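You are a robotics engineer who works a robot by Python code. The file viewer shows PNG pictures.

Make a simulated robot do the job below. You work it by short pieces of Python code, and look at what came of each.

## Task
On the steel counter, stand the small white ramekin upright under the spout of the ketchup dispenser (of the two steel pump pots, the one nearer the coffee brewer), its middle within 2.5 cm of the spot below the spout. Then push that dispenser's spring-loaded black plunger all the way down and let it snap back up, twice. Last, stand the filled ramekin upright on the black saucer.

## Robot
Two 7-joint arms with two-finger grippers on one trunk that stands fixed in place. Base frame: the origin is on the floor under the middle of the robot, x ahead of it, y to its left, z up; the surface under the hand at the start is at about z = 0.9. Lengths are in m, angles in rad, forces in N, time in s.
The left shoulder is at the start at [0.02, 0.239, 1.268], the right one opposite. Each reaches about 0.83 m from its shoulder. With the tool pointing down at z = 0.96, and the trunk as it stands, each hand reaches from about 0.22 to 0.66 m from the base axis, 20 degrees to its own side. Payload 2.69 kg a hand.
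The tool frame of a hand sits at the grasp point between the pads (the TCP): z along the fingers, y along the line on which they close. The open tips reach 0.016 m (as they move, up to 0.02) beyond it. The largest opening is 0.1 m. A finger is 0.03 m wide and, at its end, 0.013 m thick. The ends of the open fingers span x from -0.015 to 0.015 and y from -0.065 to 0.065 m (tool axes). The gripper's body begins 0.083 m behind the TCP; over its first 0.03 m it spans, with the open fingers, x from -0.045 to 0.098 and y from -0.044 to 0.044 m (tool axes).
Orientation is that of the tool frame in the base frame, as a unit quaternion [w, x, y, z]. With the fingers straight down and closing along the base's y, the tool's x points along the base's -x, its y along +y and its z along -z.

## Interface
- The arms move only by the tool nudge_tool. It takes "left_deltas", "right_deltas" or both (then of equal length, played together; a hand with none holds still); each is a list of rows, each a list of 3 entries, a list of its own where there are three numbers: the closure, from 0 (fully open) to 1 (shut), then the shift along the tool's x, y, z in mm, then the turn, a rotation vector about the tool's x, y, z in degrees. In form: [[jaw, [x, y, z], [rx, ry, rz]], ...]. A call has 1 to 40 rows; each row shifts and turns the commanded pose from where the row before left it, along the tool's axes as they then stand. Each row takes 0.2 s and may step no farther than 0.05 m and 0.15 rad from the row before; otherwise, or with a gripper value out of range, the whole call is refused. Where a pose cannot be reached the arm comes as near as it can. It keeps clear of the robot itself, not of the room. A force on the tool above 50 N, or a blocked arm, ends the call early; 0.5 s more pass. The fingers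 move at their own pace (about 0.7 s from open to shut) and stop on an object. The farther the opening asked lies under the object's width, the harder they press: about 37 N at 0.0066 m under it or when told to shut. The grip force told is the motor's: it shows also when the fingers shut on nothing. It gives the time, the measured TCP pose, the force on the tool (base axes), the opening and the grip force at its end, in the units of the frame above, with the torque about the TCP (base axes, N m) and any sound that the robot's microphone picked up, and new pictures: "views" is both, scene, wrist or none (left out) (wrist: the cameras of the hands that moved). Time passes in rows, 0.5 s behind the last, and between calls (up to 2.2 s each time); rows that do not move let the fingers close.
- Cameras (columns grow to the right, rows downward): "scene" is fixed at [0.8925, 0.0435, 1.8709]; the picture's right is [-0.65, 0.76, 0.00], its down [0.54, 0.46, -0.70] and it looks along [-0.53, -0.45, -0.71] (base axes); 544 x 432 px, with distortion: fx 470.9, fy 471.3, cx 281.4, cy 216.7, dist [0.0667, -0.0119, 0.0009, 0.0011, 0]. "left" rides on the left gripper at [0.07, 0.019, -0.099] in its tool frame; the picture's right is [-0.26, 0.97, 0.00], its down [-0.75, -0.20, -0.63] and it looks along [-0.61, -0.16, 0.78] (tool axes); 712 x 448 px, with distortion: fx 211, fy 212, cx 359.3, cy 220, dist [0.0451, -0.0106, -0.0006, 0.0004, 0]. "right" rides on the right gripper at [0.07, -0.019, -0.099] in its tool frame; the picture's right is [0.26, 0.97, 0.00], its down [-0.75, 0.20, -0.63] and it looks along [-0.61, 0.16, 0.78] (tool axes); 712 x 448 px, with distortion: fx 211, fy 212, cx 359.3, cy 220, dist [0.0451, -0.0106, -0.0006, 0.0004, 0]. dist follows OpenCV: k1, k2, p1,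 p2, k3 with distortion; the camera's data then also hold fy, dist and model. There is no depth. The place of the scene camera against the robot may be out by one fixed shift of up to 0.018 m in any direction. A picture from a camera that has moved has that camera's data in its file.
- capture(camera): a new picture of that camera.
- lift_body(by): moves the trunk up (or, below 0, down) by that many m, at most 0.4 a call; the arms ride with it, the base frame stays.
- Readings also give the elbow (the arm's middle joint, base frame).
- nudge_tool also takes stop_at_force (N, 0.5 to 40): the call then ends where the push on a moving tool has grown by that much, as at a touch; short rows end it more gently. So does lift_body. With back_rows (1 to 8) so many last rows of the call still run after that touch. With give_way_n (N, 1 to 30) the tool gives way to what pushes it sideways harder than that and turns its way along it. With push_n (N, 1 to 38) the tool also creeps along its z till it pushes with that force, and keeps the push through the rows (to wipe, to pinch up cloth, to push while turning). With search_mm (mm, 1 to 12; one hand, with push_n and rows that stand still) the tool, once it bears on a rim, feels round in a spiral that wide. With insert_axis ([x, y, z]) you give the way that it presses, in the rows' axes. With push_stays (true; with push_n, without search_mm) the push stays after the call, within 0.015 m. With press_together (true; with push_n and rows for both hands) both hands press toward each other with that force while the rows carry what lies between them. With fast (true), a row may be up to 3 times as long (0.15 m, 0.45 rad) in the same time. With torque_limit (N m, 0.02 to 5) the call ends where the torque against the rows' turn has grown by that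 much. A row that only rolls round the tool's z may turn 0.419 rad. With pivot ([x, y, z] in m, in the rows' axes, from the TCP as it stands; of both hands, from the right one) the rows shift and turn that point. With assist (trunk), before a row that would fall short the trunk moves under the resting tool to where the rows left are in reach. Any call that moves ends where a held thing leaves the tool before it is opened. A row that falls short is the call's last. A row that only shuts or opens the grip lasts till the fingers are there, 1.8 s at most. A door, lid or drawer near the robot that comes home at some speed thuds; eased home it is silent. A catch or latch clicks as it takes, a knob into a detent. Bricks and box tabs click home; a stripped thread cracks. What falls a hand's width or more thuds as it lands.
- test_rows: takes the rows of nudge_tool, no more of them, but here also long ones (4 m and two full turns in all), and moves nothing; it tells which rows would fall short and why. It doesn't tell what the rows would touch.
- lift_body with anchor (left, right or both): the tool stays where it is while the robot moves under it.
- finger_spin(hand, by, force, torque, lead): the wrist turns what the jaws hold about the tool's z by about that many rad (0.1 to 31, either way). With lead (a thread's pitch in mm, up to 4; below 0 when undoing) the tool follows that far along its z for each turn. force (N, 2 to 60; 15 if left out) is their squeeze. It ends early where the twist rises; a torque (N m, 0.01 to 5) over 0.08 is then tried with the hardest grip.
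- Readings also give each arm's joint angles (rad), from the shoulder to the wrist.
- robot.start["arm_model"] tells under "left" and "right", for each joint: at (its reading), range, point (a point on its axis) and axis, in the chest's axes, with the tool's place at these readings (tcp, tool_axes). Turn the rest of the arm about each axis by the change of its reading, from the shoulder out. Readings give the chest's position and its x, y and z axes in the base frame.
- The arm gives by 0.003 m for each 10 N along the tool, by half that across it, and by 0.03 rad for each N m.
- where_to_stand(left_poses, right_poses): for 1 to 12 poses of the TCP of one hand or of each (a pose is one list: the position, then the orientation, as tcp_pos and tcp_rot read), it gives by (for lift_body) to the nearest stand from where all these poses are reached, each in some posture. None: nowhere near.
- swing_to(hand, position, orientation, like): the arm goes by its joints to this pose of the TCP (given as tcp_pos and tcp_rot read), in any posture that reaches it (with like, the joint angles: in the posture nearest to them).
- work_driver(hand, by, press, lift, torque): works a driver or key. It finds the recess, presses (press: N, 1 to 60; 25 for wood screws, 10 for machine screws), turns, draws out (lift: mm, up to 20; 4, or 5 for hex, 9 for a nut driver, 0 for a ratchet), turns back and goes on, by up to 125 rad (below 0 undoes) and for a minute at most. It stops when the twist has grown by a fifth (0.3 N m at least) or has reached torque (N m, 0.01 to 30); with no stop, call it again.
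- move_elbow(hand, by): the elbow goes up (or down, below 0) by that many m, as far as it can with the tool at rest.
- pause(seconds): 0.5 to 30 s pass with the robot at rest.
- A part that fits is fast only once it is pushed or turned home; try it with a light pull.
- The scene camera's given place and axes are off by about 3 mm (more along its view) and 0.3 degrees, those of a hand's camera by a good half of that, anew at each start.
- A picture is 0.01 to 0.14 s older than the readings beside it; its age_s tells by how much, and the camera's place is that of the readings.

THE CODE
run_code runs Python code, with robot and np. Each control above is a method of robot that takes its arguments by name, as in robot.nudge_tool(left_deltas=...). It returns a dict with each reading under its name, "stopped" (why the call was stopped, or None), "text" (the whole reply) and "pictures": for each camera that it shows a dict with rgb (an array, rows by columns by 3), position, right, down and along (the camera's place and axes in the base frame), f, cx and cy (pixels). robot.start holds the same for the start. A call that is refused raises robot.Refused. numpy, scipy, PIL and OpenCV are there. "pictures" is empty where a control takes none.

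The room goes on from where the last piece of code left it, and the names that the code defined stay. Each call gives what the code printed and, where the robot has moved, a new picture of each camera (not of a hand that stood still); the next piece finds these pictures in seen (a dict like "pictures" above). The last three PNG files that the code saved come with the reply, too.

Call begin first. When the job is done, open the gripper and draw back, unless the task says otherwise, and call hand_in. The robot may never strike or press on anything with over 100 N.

Request:
begin()

```text
The code runs in /workdir/runs/start0.
t: 0.0
left_tcp_pos: [0.4311, -0.0341, 1.3936]
left_tcp_rot: [0.0, 0.0, 1.0, 0.0]
left_wrist_force: [0.1, -0.6, 0.6]
left_torque: [0.02, 0.01, -0.01]
left_opening: 0.1
left_grip_force: 0.0
left_joint angles: [2.691, -0.236, 0.67, 0.939, -0.12, -1.696, 0.681]
left_elbow: [0.1753, 0.1449, 1.5375]
right_tcp_pos: [0.3231, -0.4402, 1.5187]
right_tcp_rot: [0.0, -0.001, 1.0, 0.001]
right_wrist_force: [-0.4, -0.2, 0.9]
right_torque: [0.01, 0.02, -0.01]
right_opening: 0.1002
right_grip_force: 0.1
right_joint angles: [2.979, 0.045, -0.74, 1.0, 0.096, -1.977, -0.7]
right_elbow: [0.0927, -0.2739, 1.5826]
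trunk travel left (down, up): [-0.495, 0.195]
chest position: [0.0215, -0.0004, 1.2671]
chest axes: [[0.9999, 0.0, -0.0172], [0.0, 1.0, 0.0001], [0.0172, -0.0001, 0.9999]]
at 0 s; pictures: scene, right, left
```

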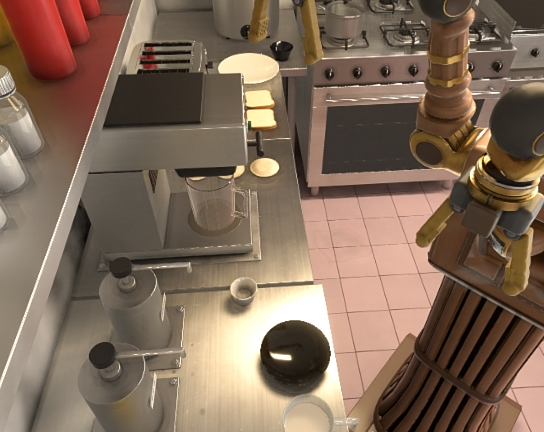

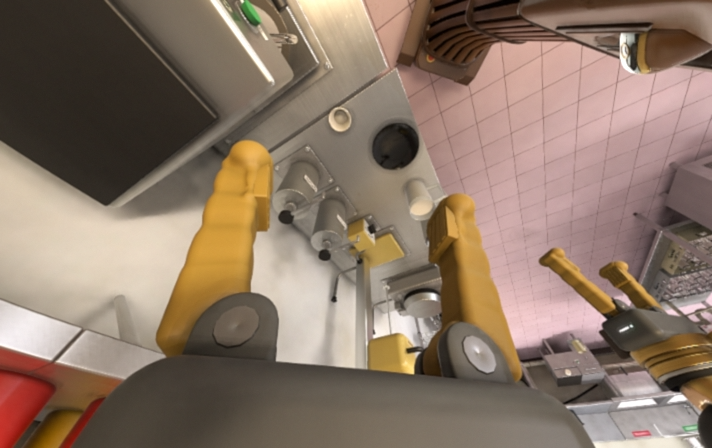

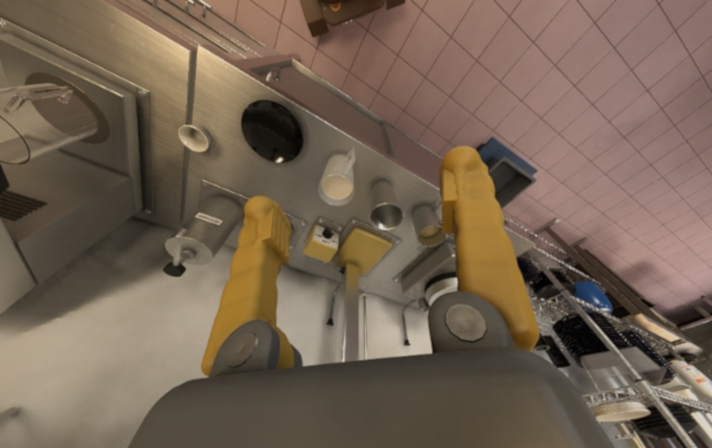

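```python
import cv2, json
from PIL import Image
print(robot.start.keys())
for k,v in robot.start['pictures'].items():
    print(k,{a:b for a,b in v.items() if a!='rgb'})
print(robot.start['arm_model'])
def save(p,name,box=None,s=2):
    im=Image.fromarray(np.asarray(p['rgb']).astype(np.uint8))
    if box: im=im.crop(box)
    im=im.resize((int(im.width*s),int(im.height*s)),Image.BICUBIC)
    im.save(name)
P0=robot.start['pictures']
save(P0['scene'],'a.png',None,2.5)
save(P0['left'],'b.png',(130,70,430,300),4)
save(P0['right'],'c.png',(230,70,470,290),4)
```

```text
dict_keys(['stopped', 'text', 't', 'left_tcp_pos', 'left_tcp_rot', 'left_wrist_force', 'left_torque', 'left_opening', 'left_grip_force', 'left_joint angles', 'left_elbow', 'right_tcp_pos', 'right_tcp_rot', 'right_wrist_force', 'right_torque', 'right_opening', 'right_grip_force', 'right_joint angles', 'right_elbow', 'trunk travel left (down, up)', 'chest position', 'chest axes', 'pictures', 'arm_model'])
scene {'position': array([0.8925, 0.0435, 1.8709]), 'right': array([-0.6463,  0.7631,  0.    ]), 'down': array([ 0.5444,  0.4611, -0.7007]), 'along': array([-0.5347, -0.4529, -0.7135]), 'f': 470.9, 'cx': 281.4, 'cy': 216.7, 'fy': 471.3, 'dist': array([ 0.0667, -0.0119,  0.0009,  0.0011,  0.    ]), 'model': 'radial', 'age_s': 0.09}
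right {'position': array([ 0.2535, -0.4603,  1.6175]), 'right': array([-0.2592,  0.9659,  0.0031]), 'down': array([0.7511, 0.1996, 0.6292]), 'along': array([ 0.6071,  0.1654, -0.7772]), 'f': 211.0, 'cx': 359.3, 'cy': 220.0, 'fy': 212.0, 'dist': array([ 0.0451, -0.0106, -0.0006,  0.0004,  0.    ]), 'model': 'radial', 'age_s': 0.114}
left {'position': array([ 0.3616, -0.0155,  1.4946]), 'right': array([0.2574, 0.9663, 0.0018]), 'down': array([ 0.7515, -0.2013,  0.6283]), 'along': array([ 0.6075, -0.1603, -0.778 ]), 'f': 211.0, 'cx': 359.3, 'cy': 220.0, 'fy': 212.0, 'dist': array([ 0.0451, -0.0106, -0.0006,  0.0004,  0.    ]), 'model': 'radial', 'age_s': 0.105}
{'left': {'at': [2.69077, -0.23527, 0.67038, 0.93829, -0.1199, -1.69716, 0.68138], 'range': [[-1.15192, 2.96706], [-0.40143, 2.56563], [-2.56563, 2.56563], [0.03491, 2.51327], [-2.86234, 2.86234], [-2.00713, 2.00713], [-3.00197, 3.00197]], 'point': [[-0.0018, 0.1699, 0.0004], [-0.0018, 0.2389, 0.0004], [0.0377, 0.2164, 0.0858], [0.1492, 0.1459, 0.2713], [0.2205, 0.0914, 0.3147], [0.3755, -0.0351, 0.3451], [0.3773, -0.035, 0.2901]], 'axis': [[0.0, -1.0, 0.0001], [-0.9074, 0.0, 0.4202], [-0.4086, 0.233, -0.8825], [0.6405, 0.762, -0.0954], [-0.766, 0.6251, -0.1502], [-0.6294, -0.7768, -0.023], [-0.0335, -0.0024, 0.9994]], 'slides': [False, False, False, False, False, False, False], 'tcp': [0.3824, -0.0346, 0.1402], 'tool_axes': [[-0.9994, -0.0001, -0.0335], [-0.0002, 1.0, 0.0024], [0.0335, 0.0024, -0.9994]]}, 'right': {'at': [2.97998, 0.04625, -0.74054, 1.00077, 0.09564, -1.97763, -0.70023], 'range': [[-1.15192, 2.96706], [-0.40143, 2.56563], [-2.56563, 2.56563], [0.03491, 2.51327], [-2.86234, 2.86234], [-2.00713, 2.00713], [-3.00197, 3.00197]], 'point': [[-0.0018, -0.1697, 0.0004], [-0.0018, -0.2387, 0.0004], [0.0121,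 -0.2432, 0.096], [0.066, -0.2735, 0.3151], [0.1236, -0.3203, 0.3817], [0.263, -0.4402, 0.4663], [0.2649, -0.4401, 0.4113]], 'axis': [[0.0, -1.0, 0.0001], [0.9896, 0.0, -0.144], [0.1438, -0.0461, 0.9885], [0.6725, 0.7373, -0.0635], [0.6888, -0.5923, 0.4181], [-0.6436, -0.765, -0.0233], [0.0338, 0.002, -0.9994]], 'slides': [False, False, False, False, False, False, False], 'tcp': [0.2699, -0.4398, 0.2614], 'tool_axes': [[-0.9994, -0.0004, -0.0338], [-0.0005, 1.0, 0.002], [0.0338, 0.002, -0.9994]]}}
at 0 s; pictures: a.png, b.png, c.png
```

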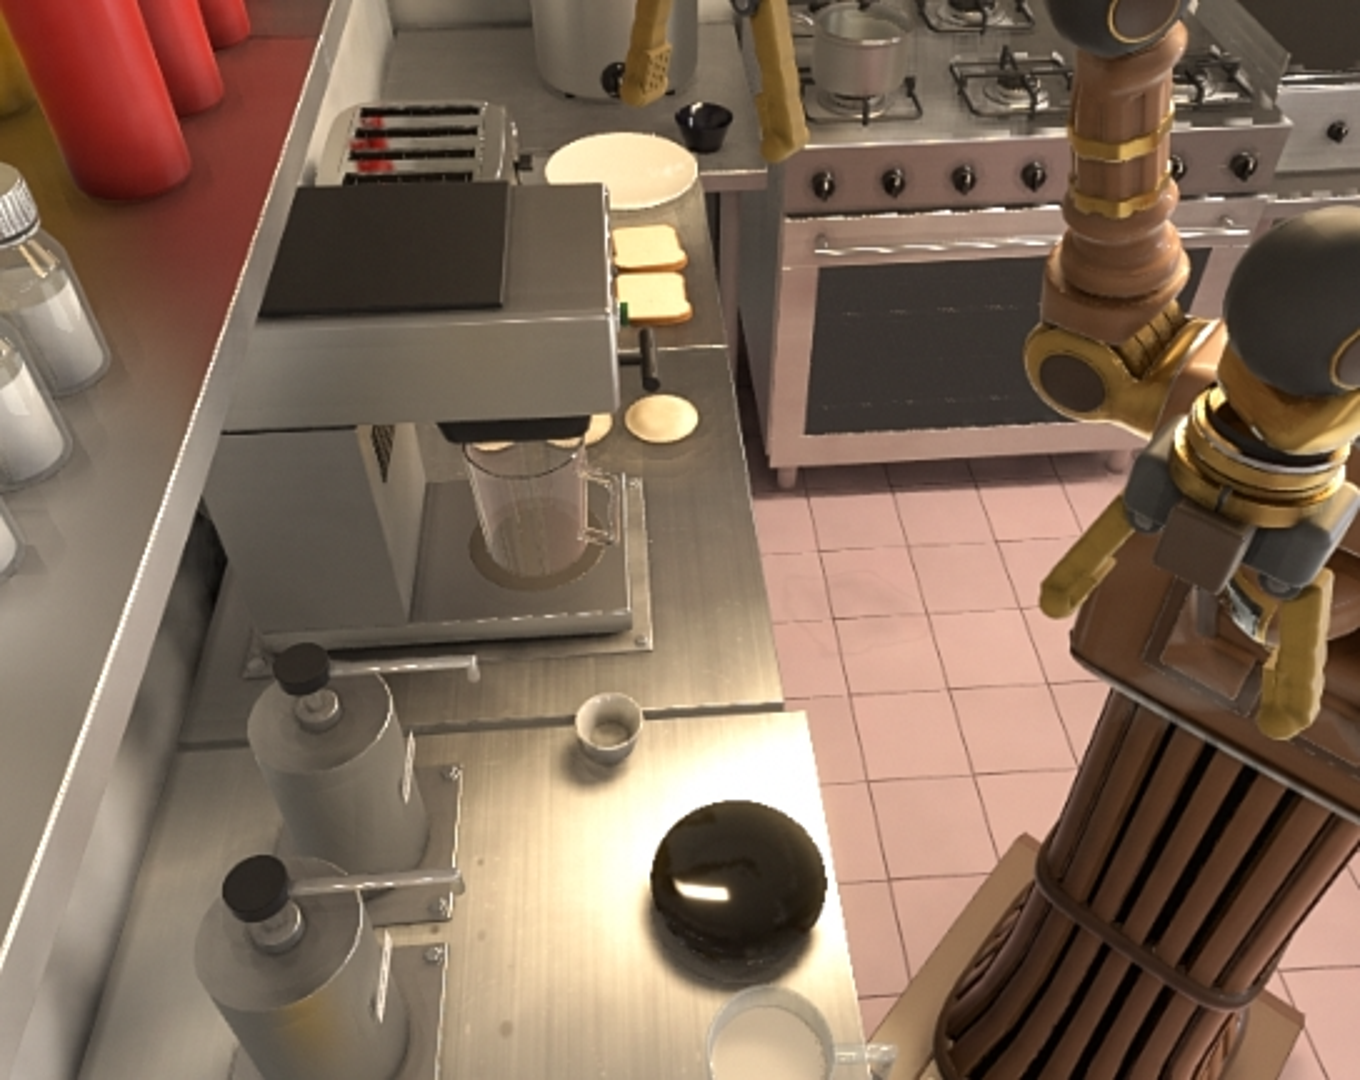

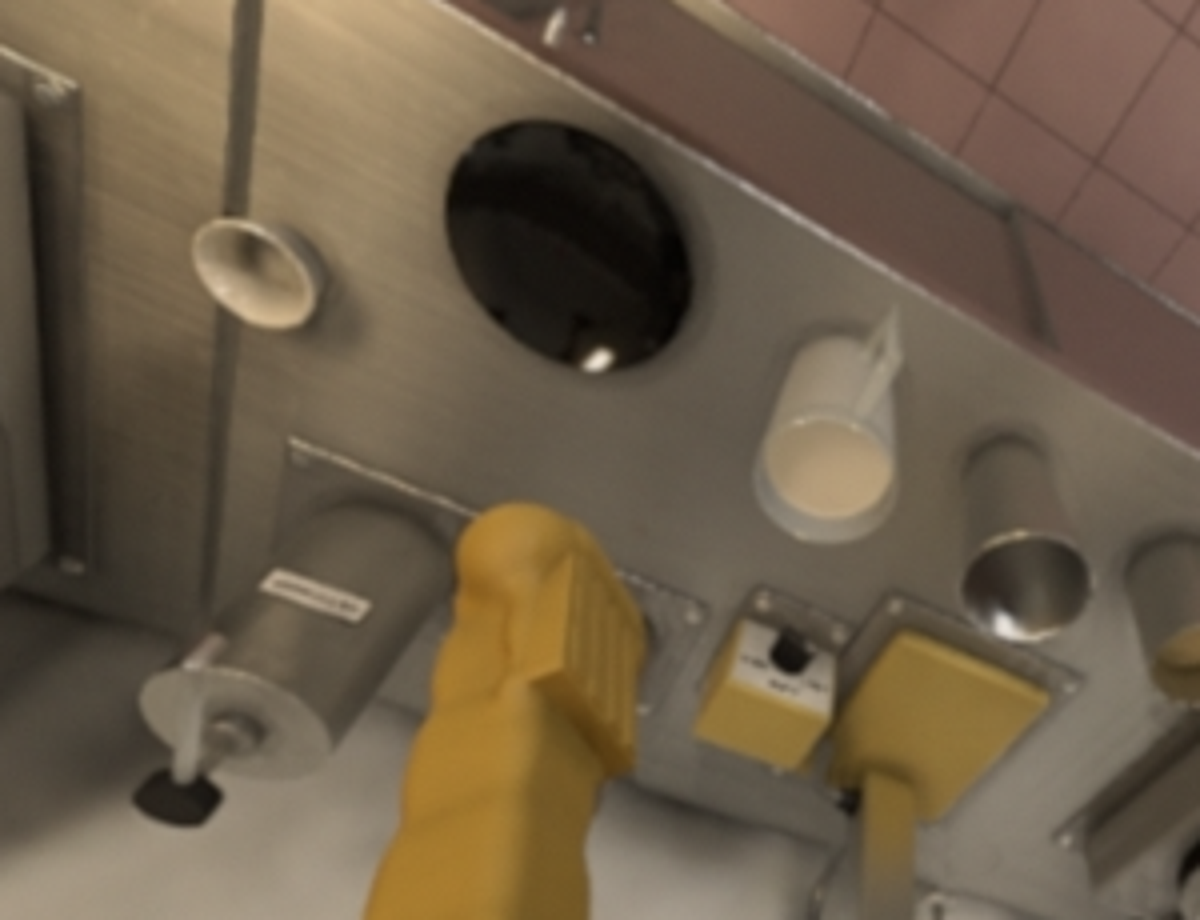

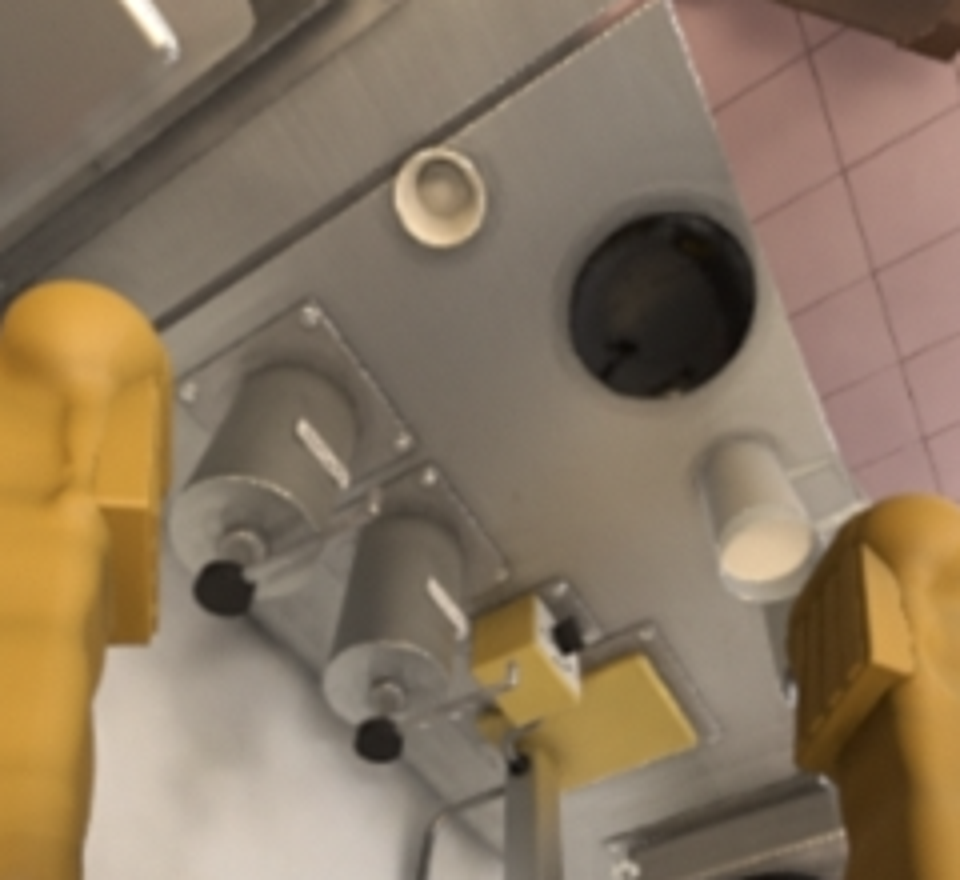

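```python
from scipy.spatial.transform import Rotation as Rot
def Kof(p): return np.array([[p['f'],0,p['cx']],[0,p['fy'],p['cy']],[0,0,1.]])
def ray(p,uv):
    n=cv2.undistortPointsIter(np.array([[uv]],float),Kof(p),np.array(p['dist'],float),None,None,(3,50,1e-9))[0,0]
    d=n[0]*np.array(p['right'])+n[1]*np.array(p['down'])+np.array(p['along'])
    return np.array(p['position']),d/np.linalg.norm(d)
def proj(p,X):
    X=np.atleast_2d(np.array(X,float))-p['position']
    C=np.stack([X@p['right'],X@p['down'],X@p['along']],1)
    uv,_=cv2.projectPoints(C,np.zeros(3),np.zeros(3),Kof(p),np.array(p['dist'],float))
    return uv[:,0,:]
def tri(obs):
    A=np.zeros((3,3));b=np.zeros(3)
    for p,uv in obs:
        o,d=ray(p,uv);M=np.eye(3)-np.outer(d,d);A+=M;b+=M@o
    X=np.linalg.solve(A,b)
    return X.round(4),[ (proj(p,X)[0]-uv).round(1) for p,uv in obs]
def onz(p,uv,z):
    o,d=ray(p,uv);return o+d*(z-o[2])/d[2]
def px(u,v,box=(0,0),s=1): return np.array([(u+.5)/s-.5+box[0],(v+.5)/s-.5+box[1]])
S=lambda u,v:(P0['scene'],px(u,v,(0,0),2.5))
L=lambda u,v:(P0['left'],px(u,v,(130,70),4))
R=lambda u,v:(P0['right'],px(u,v,(230,70),4))
for n,o in dict(ram=[S(608.5,721),L(257,273),R(440,197)],sau=[S(739,878),L(568,245),R(662,304)],pl=[S(301,662),L(178,800),R(223,590)],
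   spout=[S(473,678),L(215,640),R(375,497)],bolt=[S(452,773),L(301,455),R(311,316)],bolt2=[S(441,906),R(404,441)],pl2=[S(254,882),R(379,740)],sp2=[S(456,891),R(513,665)],
   cup=[S(770,1040),L(826,478),R(765,555)],corner=[S(806,712),R(668,3)],lid=[S(318,720),L(238,725),R(245,535)]).items():
    print(n,tri(o),tri(o[1:])[0] if len(o)>2 else '')
for uv in [(806,712),(860,1060),(780,705),(725,350),(650,648),(245,675),(642,478),(180,750)]:
    print(uv,onz(*S(*uv),0.9).round(3))
```

```text
ram (array([ 0.4318, -0.4713,  0.9282]), [array([-0.6, -0.7]), array([ 0.6, -0.7]), array([0.1, 0.4])]) [ 0.4315 -0.472   0.9301]
sau (array([ 0.4691, -0.277 ,  0.9093]), [array([-0.8, -1.7]), array([ 1.7, -0.5]), array([-0.3,  0.2])]) [ 0.4668 -0.2783  0.9166]
pl (array([ 0.6564, -0.5619,  1.1578]), [array([-0.1,  0.3]), array([-0.5, -0.3]), array([0. , 0.3])]) [ 0.6573 -0.5623  1.1568]
spout (array([ 0.5696, -0.4723,  1.1324]), [array([-1.1, -1.6]), array([ 1.6, -0.4]), array([ 0.5, -0.2])]) [ 0.5686 -0.4734  1.1348]
bolt (array([ 0.5589, -0.5599,  0.9014]), [array([-0.4, -1.2]), array([ 1. , -0.6]), array([-0.1,  0.4])]) [ 0.557  -0.5593  0.9061]
bolt2 (array([ 0.6561, -0.4626,  0.896 ]), [array([-0.2, -0.1]), array([ 0.1, -0. ])]) 
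pl2 (array([ 0.7851, -0.4348,  1.1537]), [array([0.6, 0.2]), array([-0.3,  0.2])]) 
sp2 (array([ 0.6989, -0.3432,  1.1279]), [array([-0.4, -0.1]), array([ 0.2, -0.1])]) 
cup (array([ 0.6088, -0.1418,  1.0316]), [array([-2.2,  0.2]), array([-0.4, -1. ]), array([1. , 0.4])]) [ 0.613  -0.1428  1.0266]
corner (array([ 0.2785, -0.3429,  0.8936]), [array([-0.6,  0. ]), array([ 0.5, -0.3])]) 
lid (array([ 0.6585, -0.5639,  1.0909]), [array([-0.3, -1.9]), array([ 1.8, -1.2]), array([-0.2,  0.6])]) [ 0.6546 -0.5627  1.0962]
(806, 712) [ 0.282 -0.339  0.9  ]
(860, 1060) [ 0.527 -0.103  0.9  ]
(780, 705) [ 0.292 -0.365  0.9  ]
(725, 350) [-0.136 -0.791  0.9  ]
(650, 648) [ 0.322 -0.515  0.9  ]
(245, 675) [ 0.617 -0.811  0.9  ]
(642, 478) [ 0.13  -0.702  0.9  ]
(180, 750) [ 0.711 -0.78   0.9  ]
at 0 s; pictures: none, as the robot has not moved
```

```python
U=np.array([1,1,0])/2**.5; V=np.array([1,-1,0])/2**.5; Z=np.array([0,0,1.])
def uvz(X): X=np.array(X); return np.array([X@U,X@V,X[2]]).round(4)
def xyz(u,v,z): return u*U+v*V+z*Z
def onplane(p,uv,n,c):
    o,d=ray(p,uv);return o+d*(c-o@n)/(d@n)
for uv in [(617,310),(617,405),(225,430),(630,615),(650,385)]:
    print(uv,uvz(onplane(*S(*uv),U,-0.155)))
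print('black top corner',tri([S(505,305),(P0['right'],np.array([217,118.]))]),tri([S(259,316),(P0['right'],np.array([107,206.]))]))
# shelf edge: planes from two cameras
def plane(p,a,b):
    o,d1=ray(p,a);_,d2=ray(p,b);n=np.cross(d1,d2);n/=np.linalg.norm(n);return n,n@o
n1,c1=plane(P0['scene'],px(0,965,(0,0),2.5),px(328,0,(0,0),2.5))
n2,c2=plane(P0['right'],np.array([0,300.]),np.array([160,352.]))
for u in (-0.2,0,0.2):
    print('shelf',uvz(np.linalg.solve(np.array([n1,n2,U]),[c1,c2,u])))
AM=robot.start['arm_model']
def fk(hand,q,chest=None,axes=None):
    m=AM[hand];Rm=np.eye(3);t=np.zeros(3);pts=[]
    for i in range(7):
        p=np.array(m['point'][i]);a=np.array(m['axis'][i]);a=a/np.linalg.norm(a)
        pts.append(Rm@p+t)
        Ri=Rot.from_rotvec(a*(q[i]-m['at'][i])).as_matrix()
        t=t+Rm@(p-Ri@p);Rm=Rm@Ri
    pts.append(Rm@np.array(m['tcp'])+t)
    T=Rm@np.array(m['tool_axes']).T
    C=np.array(axes if axes is not None else last['chest axes']).T;c=np.array(chest if chest is not None else last['chest position'])
    return np.array(pts)@C.T+c,C@T
last=robot.start
print(fk('right',last['right_joint angles']))
def ori(psi,th,flip=False):
    psi,th=np.radians([psi,th])
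    z=np.array([np.sin(th)*np.cos(psi),np.sin(th)*np.sin(psi),-np.cos(th)]);y=np.array([-np.sin(psi),np.cos(psi),0]);x=np.cross(y,z)
    return np.stack([-x,-y,z],1) if flip else np.stack([x,y,z],1)
def quat(M): q=Rot.from_matrix(M).as_quat();return [float(q[3]),*map(float,q[:3])]
def mat(q): return Rot.from_quat([*q[1:],q[0]]).as_matrix()
for fl in (False,True):
  for th in (30,45,60):
    poses=[[0.432,-0.472,0.915]+quat(ori(-45,th,fl)),[0.569,-0.473,0.915]+quat(ori(-45,th,fl)),[0.468,-0.278,0.93]+quat(ori(-45,th,fl))]
    print(fl,th,robot.where_to_stand(right_poses=poses)['text'])
for fl in (False,True):
  for th in (30,45,60,75,90):
    poses=[[0.657,-0.562,z]+quat(ori(-27,th,fl)) for z in (1.2,1.11)]
    print(fl,th,robot.where_to_stand(right_poses=poses)['text'])
```

```text
(617, 310) [-0.155   0.6045  1.3142]
(617, 405) [-0.155   0.6098  1.2154]
(225, 430) [-0.155   0.9464  1.2093]
(630, 615) [-0.155   0.611   0.9343]
(650, 385) [-0.155   0.58    1.2356]
black top corner (array([ 0.3719, -0.6164,  1.314 ]), [array([-1.3, -0.9]), array([ 2.5, -0.7])]) (array([ 0.5213, -0.7481,  1.3421]), [array([-7.4, -9.6]), array([20.8, -5.9])])
shelf [-0.2     0.7958  1.5322]
shelf [-0.      0.7965  1.5292]
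shelf [0.2    0.7972 1.5263]
(array([[ 0.01970706, -0.17010004,  1.26751395],
       [ 0.01970705, -0.23910004,  1.26750705],
       [ 0.03534432, -0.24348884,  1.36284817],
       [ 0.09323801, -0.27351825,  1.58097555],
       [ 0.15204023, -0.32016919,  1.64662844],
       [ 0.29300822, -0.43982918,  1.72895494],
       [ 0.29397891, -0.43982282,  1.67392797],
       [ 0.29644611, -0.43977817,  1.52395741]]), array([[-9.99875731e-01, -1.16746542e-03,  1.69134910e-02],
       [-1.12841727e-03,  1.00000141e+00,  2.97835696e-04],
       [-1.69129852e-02,  2.93895125e-04, -9.99878243e-01]]))
False 30 by: -0.1
False 45 by: -0.1
False 60 by: 0.0
True 30 by: -0.2
True 45 by: -0.1
True 60 by: 0.0
False 30 by: None
False 45 by: 0.0
False 60 by: 0.0
False 75 by: 0.0
False 90 by: -0.1
True 30 by: None
True 45 by: 0.0
True 60 by: 0.0
True 75 by: 0.0
True 90 by: -0.1
at 0 s; pictures: scene
```

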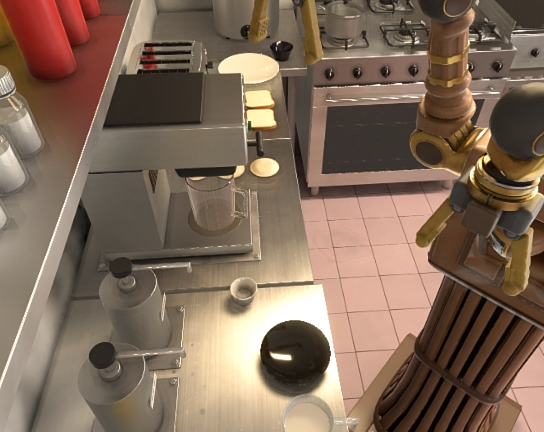

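```python
def pose(hand='right'): return np.array(last[hand+'_tcp_pos'],float),mat(last[hand+'_tcp_rot'])
def mkrows(p0,R0,p1,R1,jaw,step=0.03,ang=0.12,nmin=1):
    rv=Rot.from_matrix(R0.T@R1).as_rotvec();d=np.array(p1)-p0
    n=max(nmin,int(np.ceil(np.linalg.norm(d)/step)),int(np.ceil(np.linalg.norm(rv)/ang)))
    rows=[];Rc=R0.copy();dR=Rot.from_rotvec(rv/n).as_matrix()
    for i in range(n):
        rows.append([float(jaw),[float(a) for a in Rc.T@d/n*1000],[float(a) for a in np.degrees(rv/n)]]);Rc=Rc@dR
    return rows
def path(wps,jaw,hand='right',**k):
    p,Rm=pose(hand);rows=[]
    for p1,R1 in wps:
        rows+=mkrows(p,Rm,p1,R1,jaw,**k);p,Rm=np.array(p1,float),R1
    return rows
def rep(r,hand='right'):
    global last
    last={**last,**{k:v for k,v in r.items() if k!='pictures'}}
    p,Rm=pose(hand)
    print('t',r.get('t'),'stop',r.get('stopped'),'uvz',uvz(p),'z-axis',Rm[:,2].round(3),'y',Rm[:,1].round(3),'F',r.get(hand+'_wrist_force'),'T',r.get(hand+'_torque'),'open',r.get(hand+'_opening'),'grip',r.get(hand+'_grip_force'),'elbow',uvz(last[hand+'_elbow']),'q',last[hand+'_joint angles'])
    extra=[l for l in r['text'].split('\n') if not l.startswith(('left_','right_','t:','chest','trunk travel'))]
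    if extra: print('   ',extra)
    return r
from scipy.optimize import least_squares
def ik(hand,p,Rm,q0,w=0.02):
    lo,hi=np.array(AM[hand]['range']).T
    def f(q):
        pts,T=fk(hand,q);return np.r_[(pts[-1]+[0.024,0,-0.005]-p)*5,Rot.from_matrix(T.T@Rm).as_rotvec(),w*(q-q0)]
    s=least_squares(f,np.clip(q0,lo+.11,hi-.11),bounds=(lo+.1,hi-.1));return s.x,np.linalg.norm(f(s.x)[:6])
RG=ori(-45,45,True)
for nm,p,Rm in [('look',xyz(0.03,0.60,1.12),RG),('grasp',xyz(-0.028,0.639,0.92),RG),('spout',xyz(0.068,0.737,0.92),RG),('saucer',xyz(0.134,0.527,0.93),RG),('pl',xyz(0.067,0.862,1.18),ori(-30,60,True))]:
    for q0 in ([1,.5,0,1.3,0,0,2],[1,.5,0,1.3,0,0,-2],[1,1,-1,1.3,0,-1,2],[.3,.3,0,1.6,0,-.8,-2.5]):
        q,e=ik('right',p,Rm,np.array(q0,float));print(nm,q.round(2),round(e,3),uvz(fk('right',q)[0][3]))
p0,R0=pose()
for sg in (1,-1):
    mid=ori(-45+sg*90,0)
    rows=path([(p0,mid if sg<0 else ori(45,0)),(p0,ori(-45,0,True)),(xyz(0.03,0.58,1.40),RG),(xyz(0.03,0.60,1.12),RG),(xyz(-0.028,0.639,0.92),RG)],0,step=1,ang=1)
    print(sg,len(rows),robot.test_rows(right_deltas=rows)['text'])
```

```text
look [ 2.67  0.12 -0.17  2.31  0.91  0.54  2.72] 0.001 [-0.0643  0.3338  1.5393]
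look [ 2.55 -0.3  -0.42  2.31  0.08  0.28 -2.5 ] 0.002 [0.0438 0.2628 1.5102]
look [ 2.65 -0.   -0.23  2.31  0.8   0.44  2.9 ] 0.002 [-0.0332  0.3132  1.5378]
look [ 2.    1.25  1.1   2.31 -2.27 -1.64 -1.31] 0.002 [-0.2808  0.4787  1.3078]
grasp [2.03 0.85 0.13 2.06 0.41 1.04 2.61] 0.001 [-0.1784  0.4985  1.3367]
grasp [ 1.82 -0.13 -0.55  2.06  0.06  0.73 -2.27] 0.001 [0.089  0.3886 1.3223]
grasp [ 2.04  0.6  -0.05  2.06  0.38  0.94  2.9 ] 0.002 [-0.1088  0.4892  1.362 ]
grasp [ 1.84 -0.09 -0.51  2.06  0.09  0.73 -2.35] 0.001 [0.0802 0.3966 1.3294]
spout [1.89 0.55 0.21 1.55 0.78 0.71 2.45] 0.001 [-0.0785  0.4921  1.3264]
spout [ 1.75 -0.15 -0.6   1.55  0.02  0.27 -2.19] 0.001 [0.093  0.3885 1.2999]
spout [ 1.9   0.23 -0.15  1.55  0.73  0.46  2.9 ] 0.001 [0.0052 0.4549 1.34  ]
spout [ 1.7   0.85  0.7   1.55 -2.46 -0.95 -1.06] 0.003 [-0.1562  0.5067  1.2744]
saucer [1.87 0.34 0.48 2.03 0.86 1.26 2.76] 0.001 [-0.0074  0.4635  1.3335]
saucer [ 2.02 -0.3  -0.02  2.06  0.86  0.69 -2.9 ] 0.038 [0.1173 0.3209 1.3753]
saucer [1.95 0.15 0.32 2.03 0.92 1.09 2.9 ] 0.002 [0.0338 0.4291 1.3602]
saucer [ 1.72  0.54  0.72  2.03 -2.38 -1.45 -0.57] 0.002 [-0.0569  0.4909  1.2882]
pl [ 2.35  0.43 -0.22  1.38  0.61  0.2   2.45] 0.001 [-0.0951  0.4433  1.4505]
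pl [ 2.26  0.22 -0.49  1.38 -0.49  0.18 -2.43] 0.001 [-0.0326  0.4231  1.4468]
pl [ 1.89 -0.13 -1.16  1.38  2.21 -0.6   1.86] 0.003 [0.0749 0.3919 1.3586]
pl [ 2.18  1.    0.68  1.38 -2.25 -0.69 -1.78] 0.003 [-0.2191  0.4874  1.3575]
1 6 right hand would fall short: row 4, 5 (row 4: joint 1, 7 at its end (1 is at the shoulder); short by 0.138 m and 0.646 rad; another posture of the arm reaches the last pose; with assist the robot looks for a place from which the rows are in reach)
-1 8 right hand would fall short: row 5, 6, 7, 8 (row 5: joint 6, 7 at its end (1 is at the shoulder); short by 0.002 m and 0.07 rad; another posture of the arm reaches the last pose; with assist the robot looks for a place from which the rows are in reach)
at 0 s; pictures: scene
```

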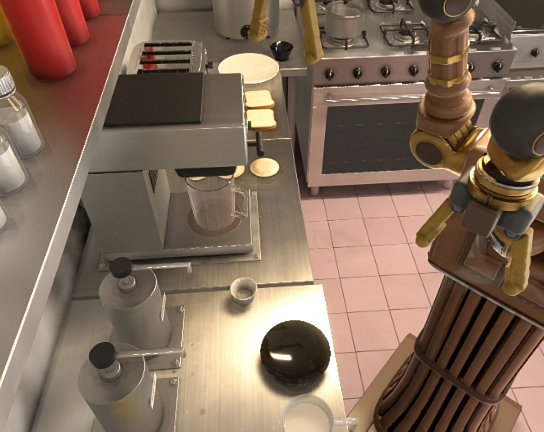

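```python
wps=[(xyz(0.06,0.57,1.44),ori(-25,10)),(xyz(0.06,0.62,1.22),ori(-30,20))]
rows=path(wps,0)
t=robot.test_rows(right_deltas=rows)['text'];print(len(rows),t)
if 'short' not in t:
    r=rep(robot.nudge_tool(right_deltas=rows,views='both'))
    P1=r['pictures']
    print(fk('right',last['right_joint angles'])[0][-1],last['right_tcp_pos'],last['chest position'],last['chest axes'])
    save(P1['right'],'a.png',None,2)
```

```text
14 every row is in reach
t 4.2 stop None uvz [0.0583 0.6185 1.2192] z-axis [ 0.297 -0.171 -0.939] y [ 0.499  0.867 -0.   ] F [-0.4, 0.0, 0.1] T [-0.02, -0.01, 0.03] open 0.1002 grip 0.0 elbow [-0.0049  0.2662  1.5447] q [2.688, -0.201, -0.588, 1.85, 0.593, -0.698, -0.286]
    ["right joints allow a turn about the tool's z of: [0.873, -4.014]"]
[ 0.4567154  -0.39669913  1.22698859] [0.4786, -0.3961, 1.2192] [0.0213, -0.0004, 1.2672] [[0.9999, 0.0, -0.0172], [0.0, 1.0, 0.0], [0.0172, 0.0, 0.9999]]
at 4 s; pictures: scene, right, a.png
```

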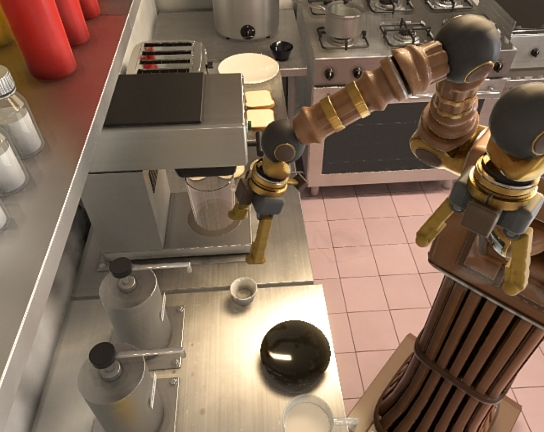

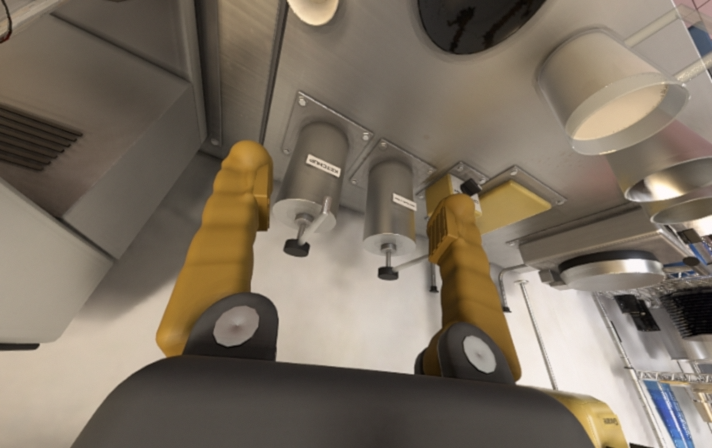

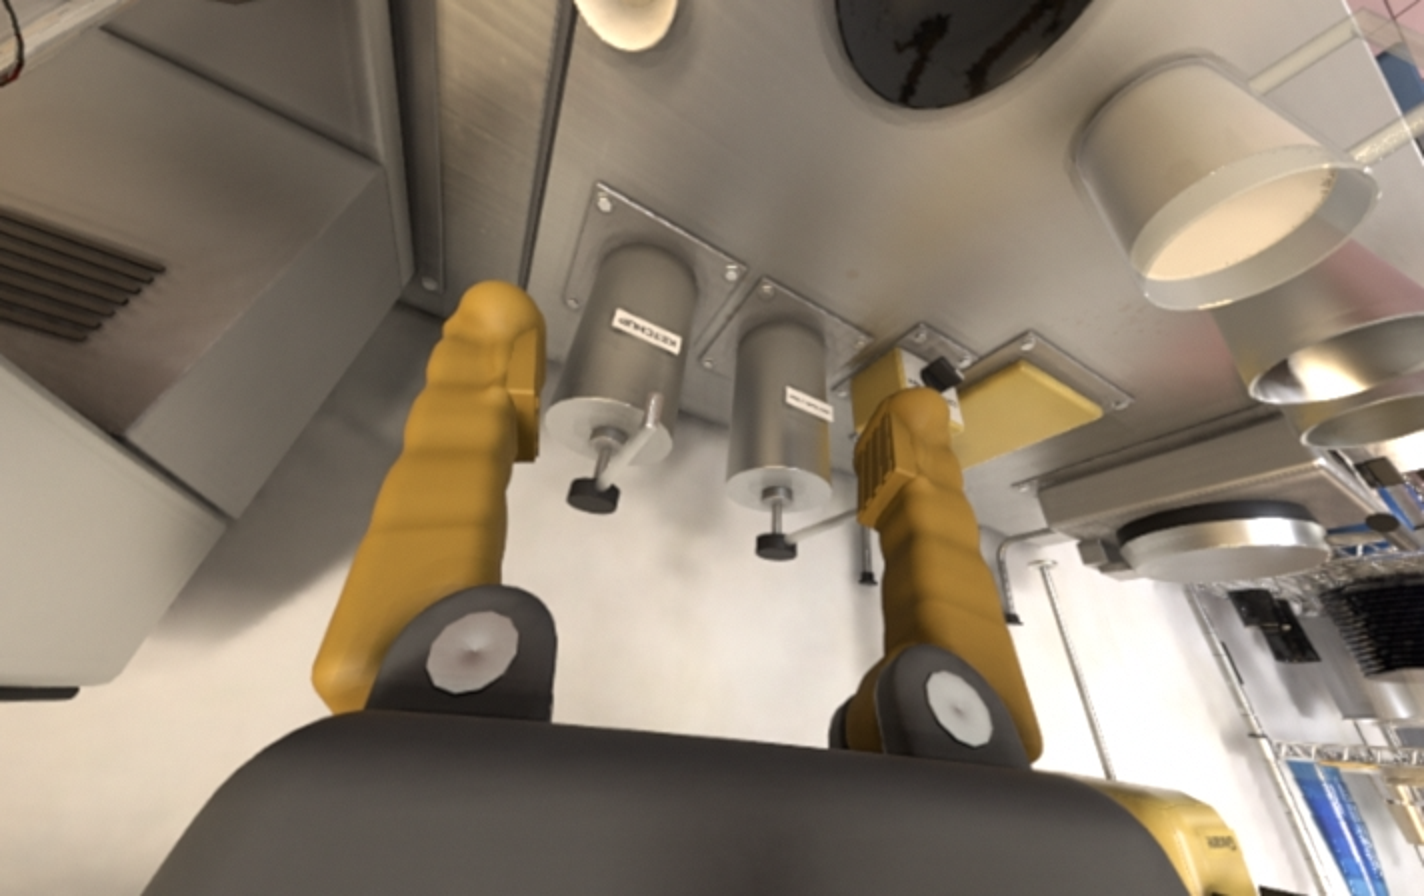

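```python
save(P1['right'],'a.png',(260,80,400,270),6)
p0,R0=pose()
RG=ori(-30,45,True)
for sg in (1,-1):
    Rm=R0@Rot.from_rotvec([0,0,sg*np.pi/2]).as_matrix()
    rows=path([(p0,Rm),(p0,ori(-30,20,True)),(xyz(0.03,0.62,1.10),RG),(xyz(-0.028,0.639,0.925),RG),(xyz(0.068,0.737,0.925),RG),(xyz(0.134,0.527,0.95),RG)],0,step=1,ang=2)
    print(sg,len(rows),robot.test_rows(right_deltas=rows)['text'])
RN=ori(-30,30)
rows=path([(xyz(0.03,0.62,1.10),RN),(xyz(-0.028,0.639,0.925),RN),(xyz(0.068,0.737,0.925),RN),(xyz(0.134,0.527,0.95),RN)],0,step=1,ang=2)
print(robot.test_rows(right_deltas=rows)['text'])
print(r['text'])
```

```text
1 6 every row is in reach
-1 6 right hand would fall short: row 6 (row 6: the arm would meet the robot's body; short by 0.056 m and 0.0 rad; another posture of the arm reaches the last pose; with assist the robot looks for a place from which the rows are in reach)
every row is in reach
t: 4.2
left_tcp_pos: [0.4308, -0.0344, 1.3939]
left_tcp_rot: [0.0, 0.0, 1.0, 0.001]
left_wrist_force: [0.2, -0.2, 0.3]
left_torque: [-0.01, -0.03, 0.02]
left_opening: 0.1
left_grip_force: 0.0
left_joint angles: [2.69, -0.237, 0.67, 0.934, -0.119, -1.702, 0.681]
left_elbow: [0.1735, 0.1428, 1.537]
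right_tcp_pos: [0.4786, -0.3961, 1.2192]
right_tcp_rot: [0.168, 0.254, 0.951, -0.045]
right_wrist_force: [-0.4, 0.0, 0.1]
right_torque: [-0.02, -0.01, 0.03]
right_opening: 0.1002
right_grip_force: 0.0
right_joint angles: [2.688, -0.201, -0.588, 1.85, 0.593, -0.698, -0.286]
right_elbow: [0.1847, -0.1917, 1.5447]
right joints allow a turn about the tool's z of: [0.873, -4.014]
trunk travel left (down, up): [-0.495, 0.195]
chest position: [0.0213, -0.0004, 1.2672]
chest axes: [[0.9999, 0.0, -0.0172], [0.0, 1.0, 0.0], [0.0172, 0.0, 0.9999]]
at 4 s; pictures: scene, a.png
```

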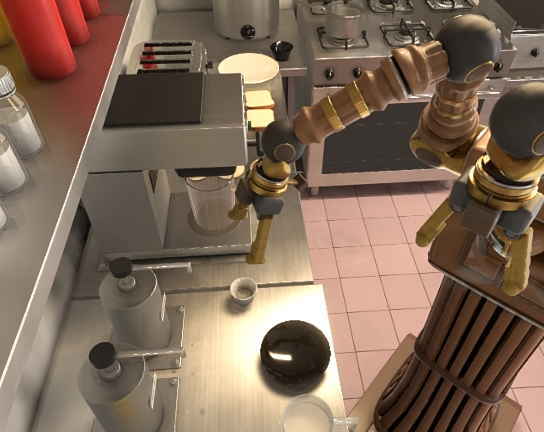

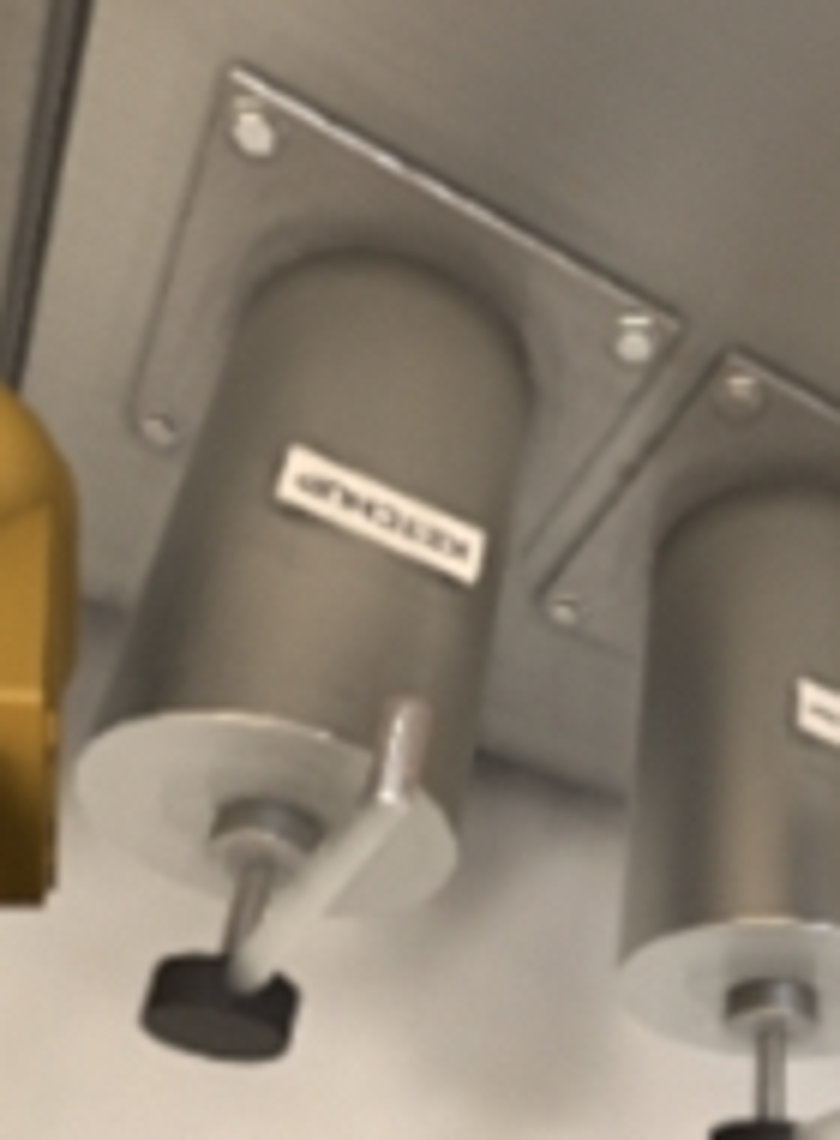

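```python
R1=lambda u,v:(P1['right'],px(u,v,(260,80),6))
for n,o in dict(pl=[S(301,662),L(178,805),R(223,590),R1(218,1025)],spout=[S(473,678),L(215,640),R(375,497),R1(407,707)],elb=[S(473,660),R1(393,800)],
   bolt=[S(452,773),L(301,455),R(311,316),R1(253,133)],bolt2=[S(441,906),R(404,441),R1(634,344)]).items():
    X,e=tri(o);print(n,uvz(X),e)
p0,R0=pose()
print('tips in scene',proj(P1['scene'],[p0+R0@[0,.056,.016],p0+R0@[0,-.056,.016]]))
rows=[[0,[0,0,0],[0,0,15]]]*12
r=rep(robot.nudge_tool(right_deltas=rows))
rows=path([(xyz(0.02,0.63,1.10),ori(-30,40,True))],0,step=0.02)
t=robot.test_rows(right_deltas=rows)['text'];print(len(rows),t)
if 'short' not in t and not r['stopped']:
    r=rep(robot.nudge_tool(right_deltas=rows,views='both'))
    P2=r['pictures']
    save(P2['right'],'a.png',None,2)
```

```text
pl [0.0676 0.8615 1.1586] [array([-0.3,  0.3]), array([-0.4, -1.2]), array([0.1, 0.7]), array([-0.3,  0.5])]
spout [0.0682 0.7369 1.1311] [array([-1. , -1.4]), array([ 1.7, -0.8]), array([ 0.4, -0.6]), array([0.1, 1.5])]
elb [0.0692 0.733  1.1523] [array([-0.6, -0.8]), array([ 1.3, -0.8])]
bolt [-0.001   0.7915  0.9019] [array([-0.7, -1.4]), array([ 0.8, -0.5]), array([-0.3,  0.4]), array([ 0.8, -0.7])]
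bolt2 [0.1365 0.7919 0.8984] [array([-0.7, -0.7]), array([-0.2,  0.3]), array([ 0.9, -1.2])]
tips in scene [[251.67550023 259.62942217]
 [234.83217247 218.16269976]]
t 7.3 stop None uvz [0.0594 0.6183 1.2213] z-axis [ 0.296 -0.173 -0.939] y [-0.502 -0.865  0.001] F [0.0, 0.8, 0.6] T [0.03, 0.01, 0.0] open 0.1002 grip 0.1 elbow [0.0395 0.2495 1.5191] q [2.569, -0.349, -0.777, 1.85, 0.881, -0.836, 2.651]
    ["right joints allow a turn about the tool's z of: [0.0, -6.283]"]
7 every row is in reach
t 10.0 stop None uvz [0.019  0.629  1.0978] z-axis [ 0.559 -0.318 -0.766] y [-0.495 -0.869 -0.002] F [-0.3, -0.1, 0.2] T [0.01, -0.01, -0.03] open 0.1002 grip 0.0 elbow [-0.1808  0.4021  1.503 ] q [2.73, 0.552, -0.171, 2.225, 0.78, 0.545, 2.243]
    ["right joints allow a turn about the tool's z of: [1.396, -4.189]"]
at 10 s; pictures: scene, right, a.png
```

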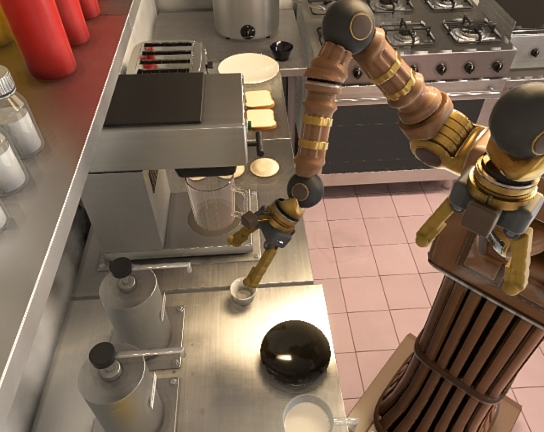

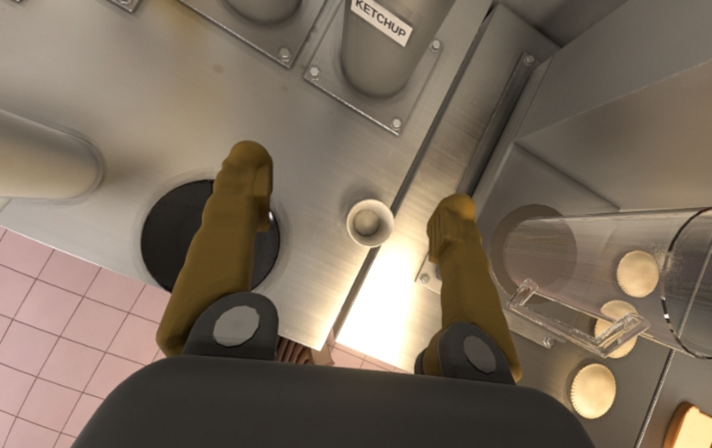

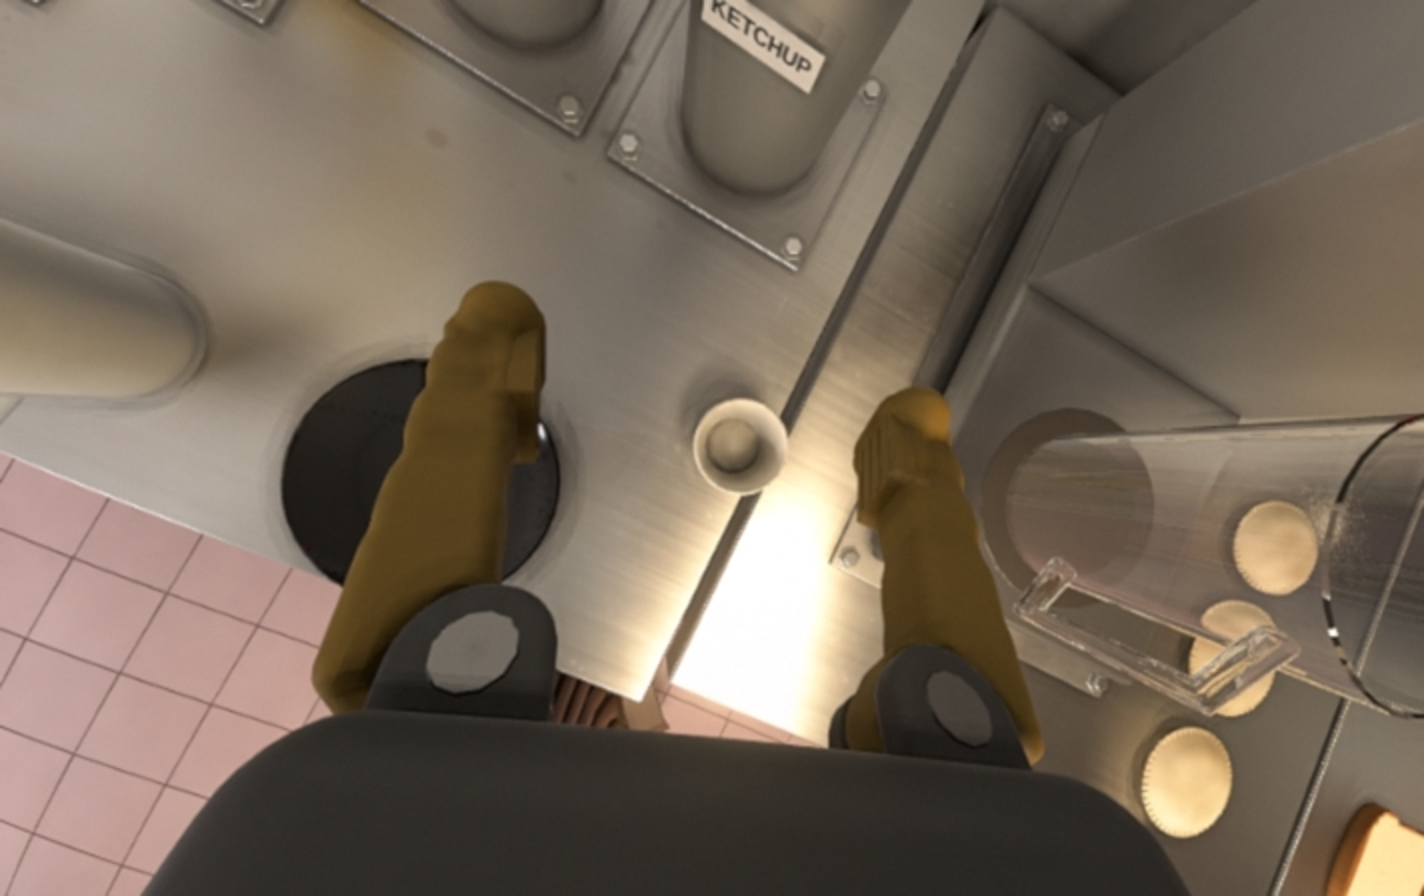

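```python
R2=lambda u,v:(P2['right'],px(u,v,(0,0),2))
for n,o in dict(ram=[S(608.5,721),L(257,273),R(440,197),R2(741,446)],bolt=[S(452,773),L(301,455),R(311,316),R1(253,133),R2(793,245)],bolt2=[S(441,906),R(404,441),R1(634,344),R2(628,145)],
                corner=[R1(230,68),R2(798,270)],corner2=[R1(683,320),R2(607,155)],cc=[S(806,712),R(668,3),R2(642,700)],sau=[S(739,878),L(568,245),R(662,304),R2(420,480)]).items():
    X,e=tri(o);print(n,uvz(X),e)
for uv in [(650,332),(651,385)]: print('handle',uvz(onplane(*S(*uv),U,-0.26)))
RG=ori(-30,40,True)
rows=path([(xyz(-0.033,0.615,1.0),RG)],0,step=0.015)
r=rep(robot.nudge_tool(right_deltas=rows,views='both'))
P3=r['pictures']
save(P3['right'],'a.png',None,2)
save(P3['scene'],'b.png',(130,0,480,400),3)
```

```text
ram [-0.0271  0.6392  0.928 ] [array([-0.9, -0.4]), array([ 1. , -0.3]), array([0.1, 0.7]), array([1. , 1.8])]
bolt [2.000e-04 7.925e-01 9.034e-01] [array([-1.1, -1.3]), array([0.9, 0.2]), array([-0.3,  1. ]), array([1.1, 0.5]), array([0. , 4.8])]
bolt2 [0.1377 0.7922 0.9016] [array([-1.2, -0.9]), array([-0.2,  1. ]), array([1.2, 0.2]), array([0.9, 5.1])]
corner [-0.0169  0.8162  0.8439] [array([ 0.1, -0. ]), array([ 0.1, -0. ])]
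corner2 [0.1611 0.8016 0.8643] [array([0.9, 1.4]), array([1.7, 2.2])]
cc [-0.0472  0.4397  0.8923] [array([-0.9, -0.2]), array([ 0.1, -0.8]), array([-1.7,  0.2])]
sau [0.14   0.5274 0.9165] [array([-0.5, -1.6]), array([2.5, 1.2]), array([0.6, 2.1]), array([7.8, 4.2])]
handle [-0.26    0.5753  1.2164]
handle [-0.26    0.5764  1.1539]
t 12.2 stop None uvz [-0.0315  0.6155  1.0006] z-axis [ 0.556 -0.32  -0.767] y [-0.502 -0.865 -0.004] F [0.3, 0.3, 0.1] T [0.03, 0.01, -0.02] open 0.1002 grip 0.0 elbow [-0.2394  0.4552  1.417 ] q [2.548, 0.881, -0.194, 2.262, 0.379, 0.778, 2.347]
    ["right joints allow a turn about the tool's z of: [1.396, -4.014]"]
at 12 s; pictures: scene, right, a.png, b.png
```

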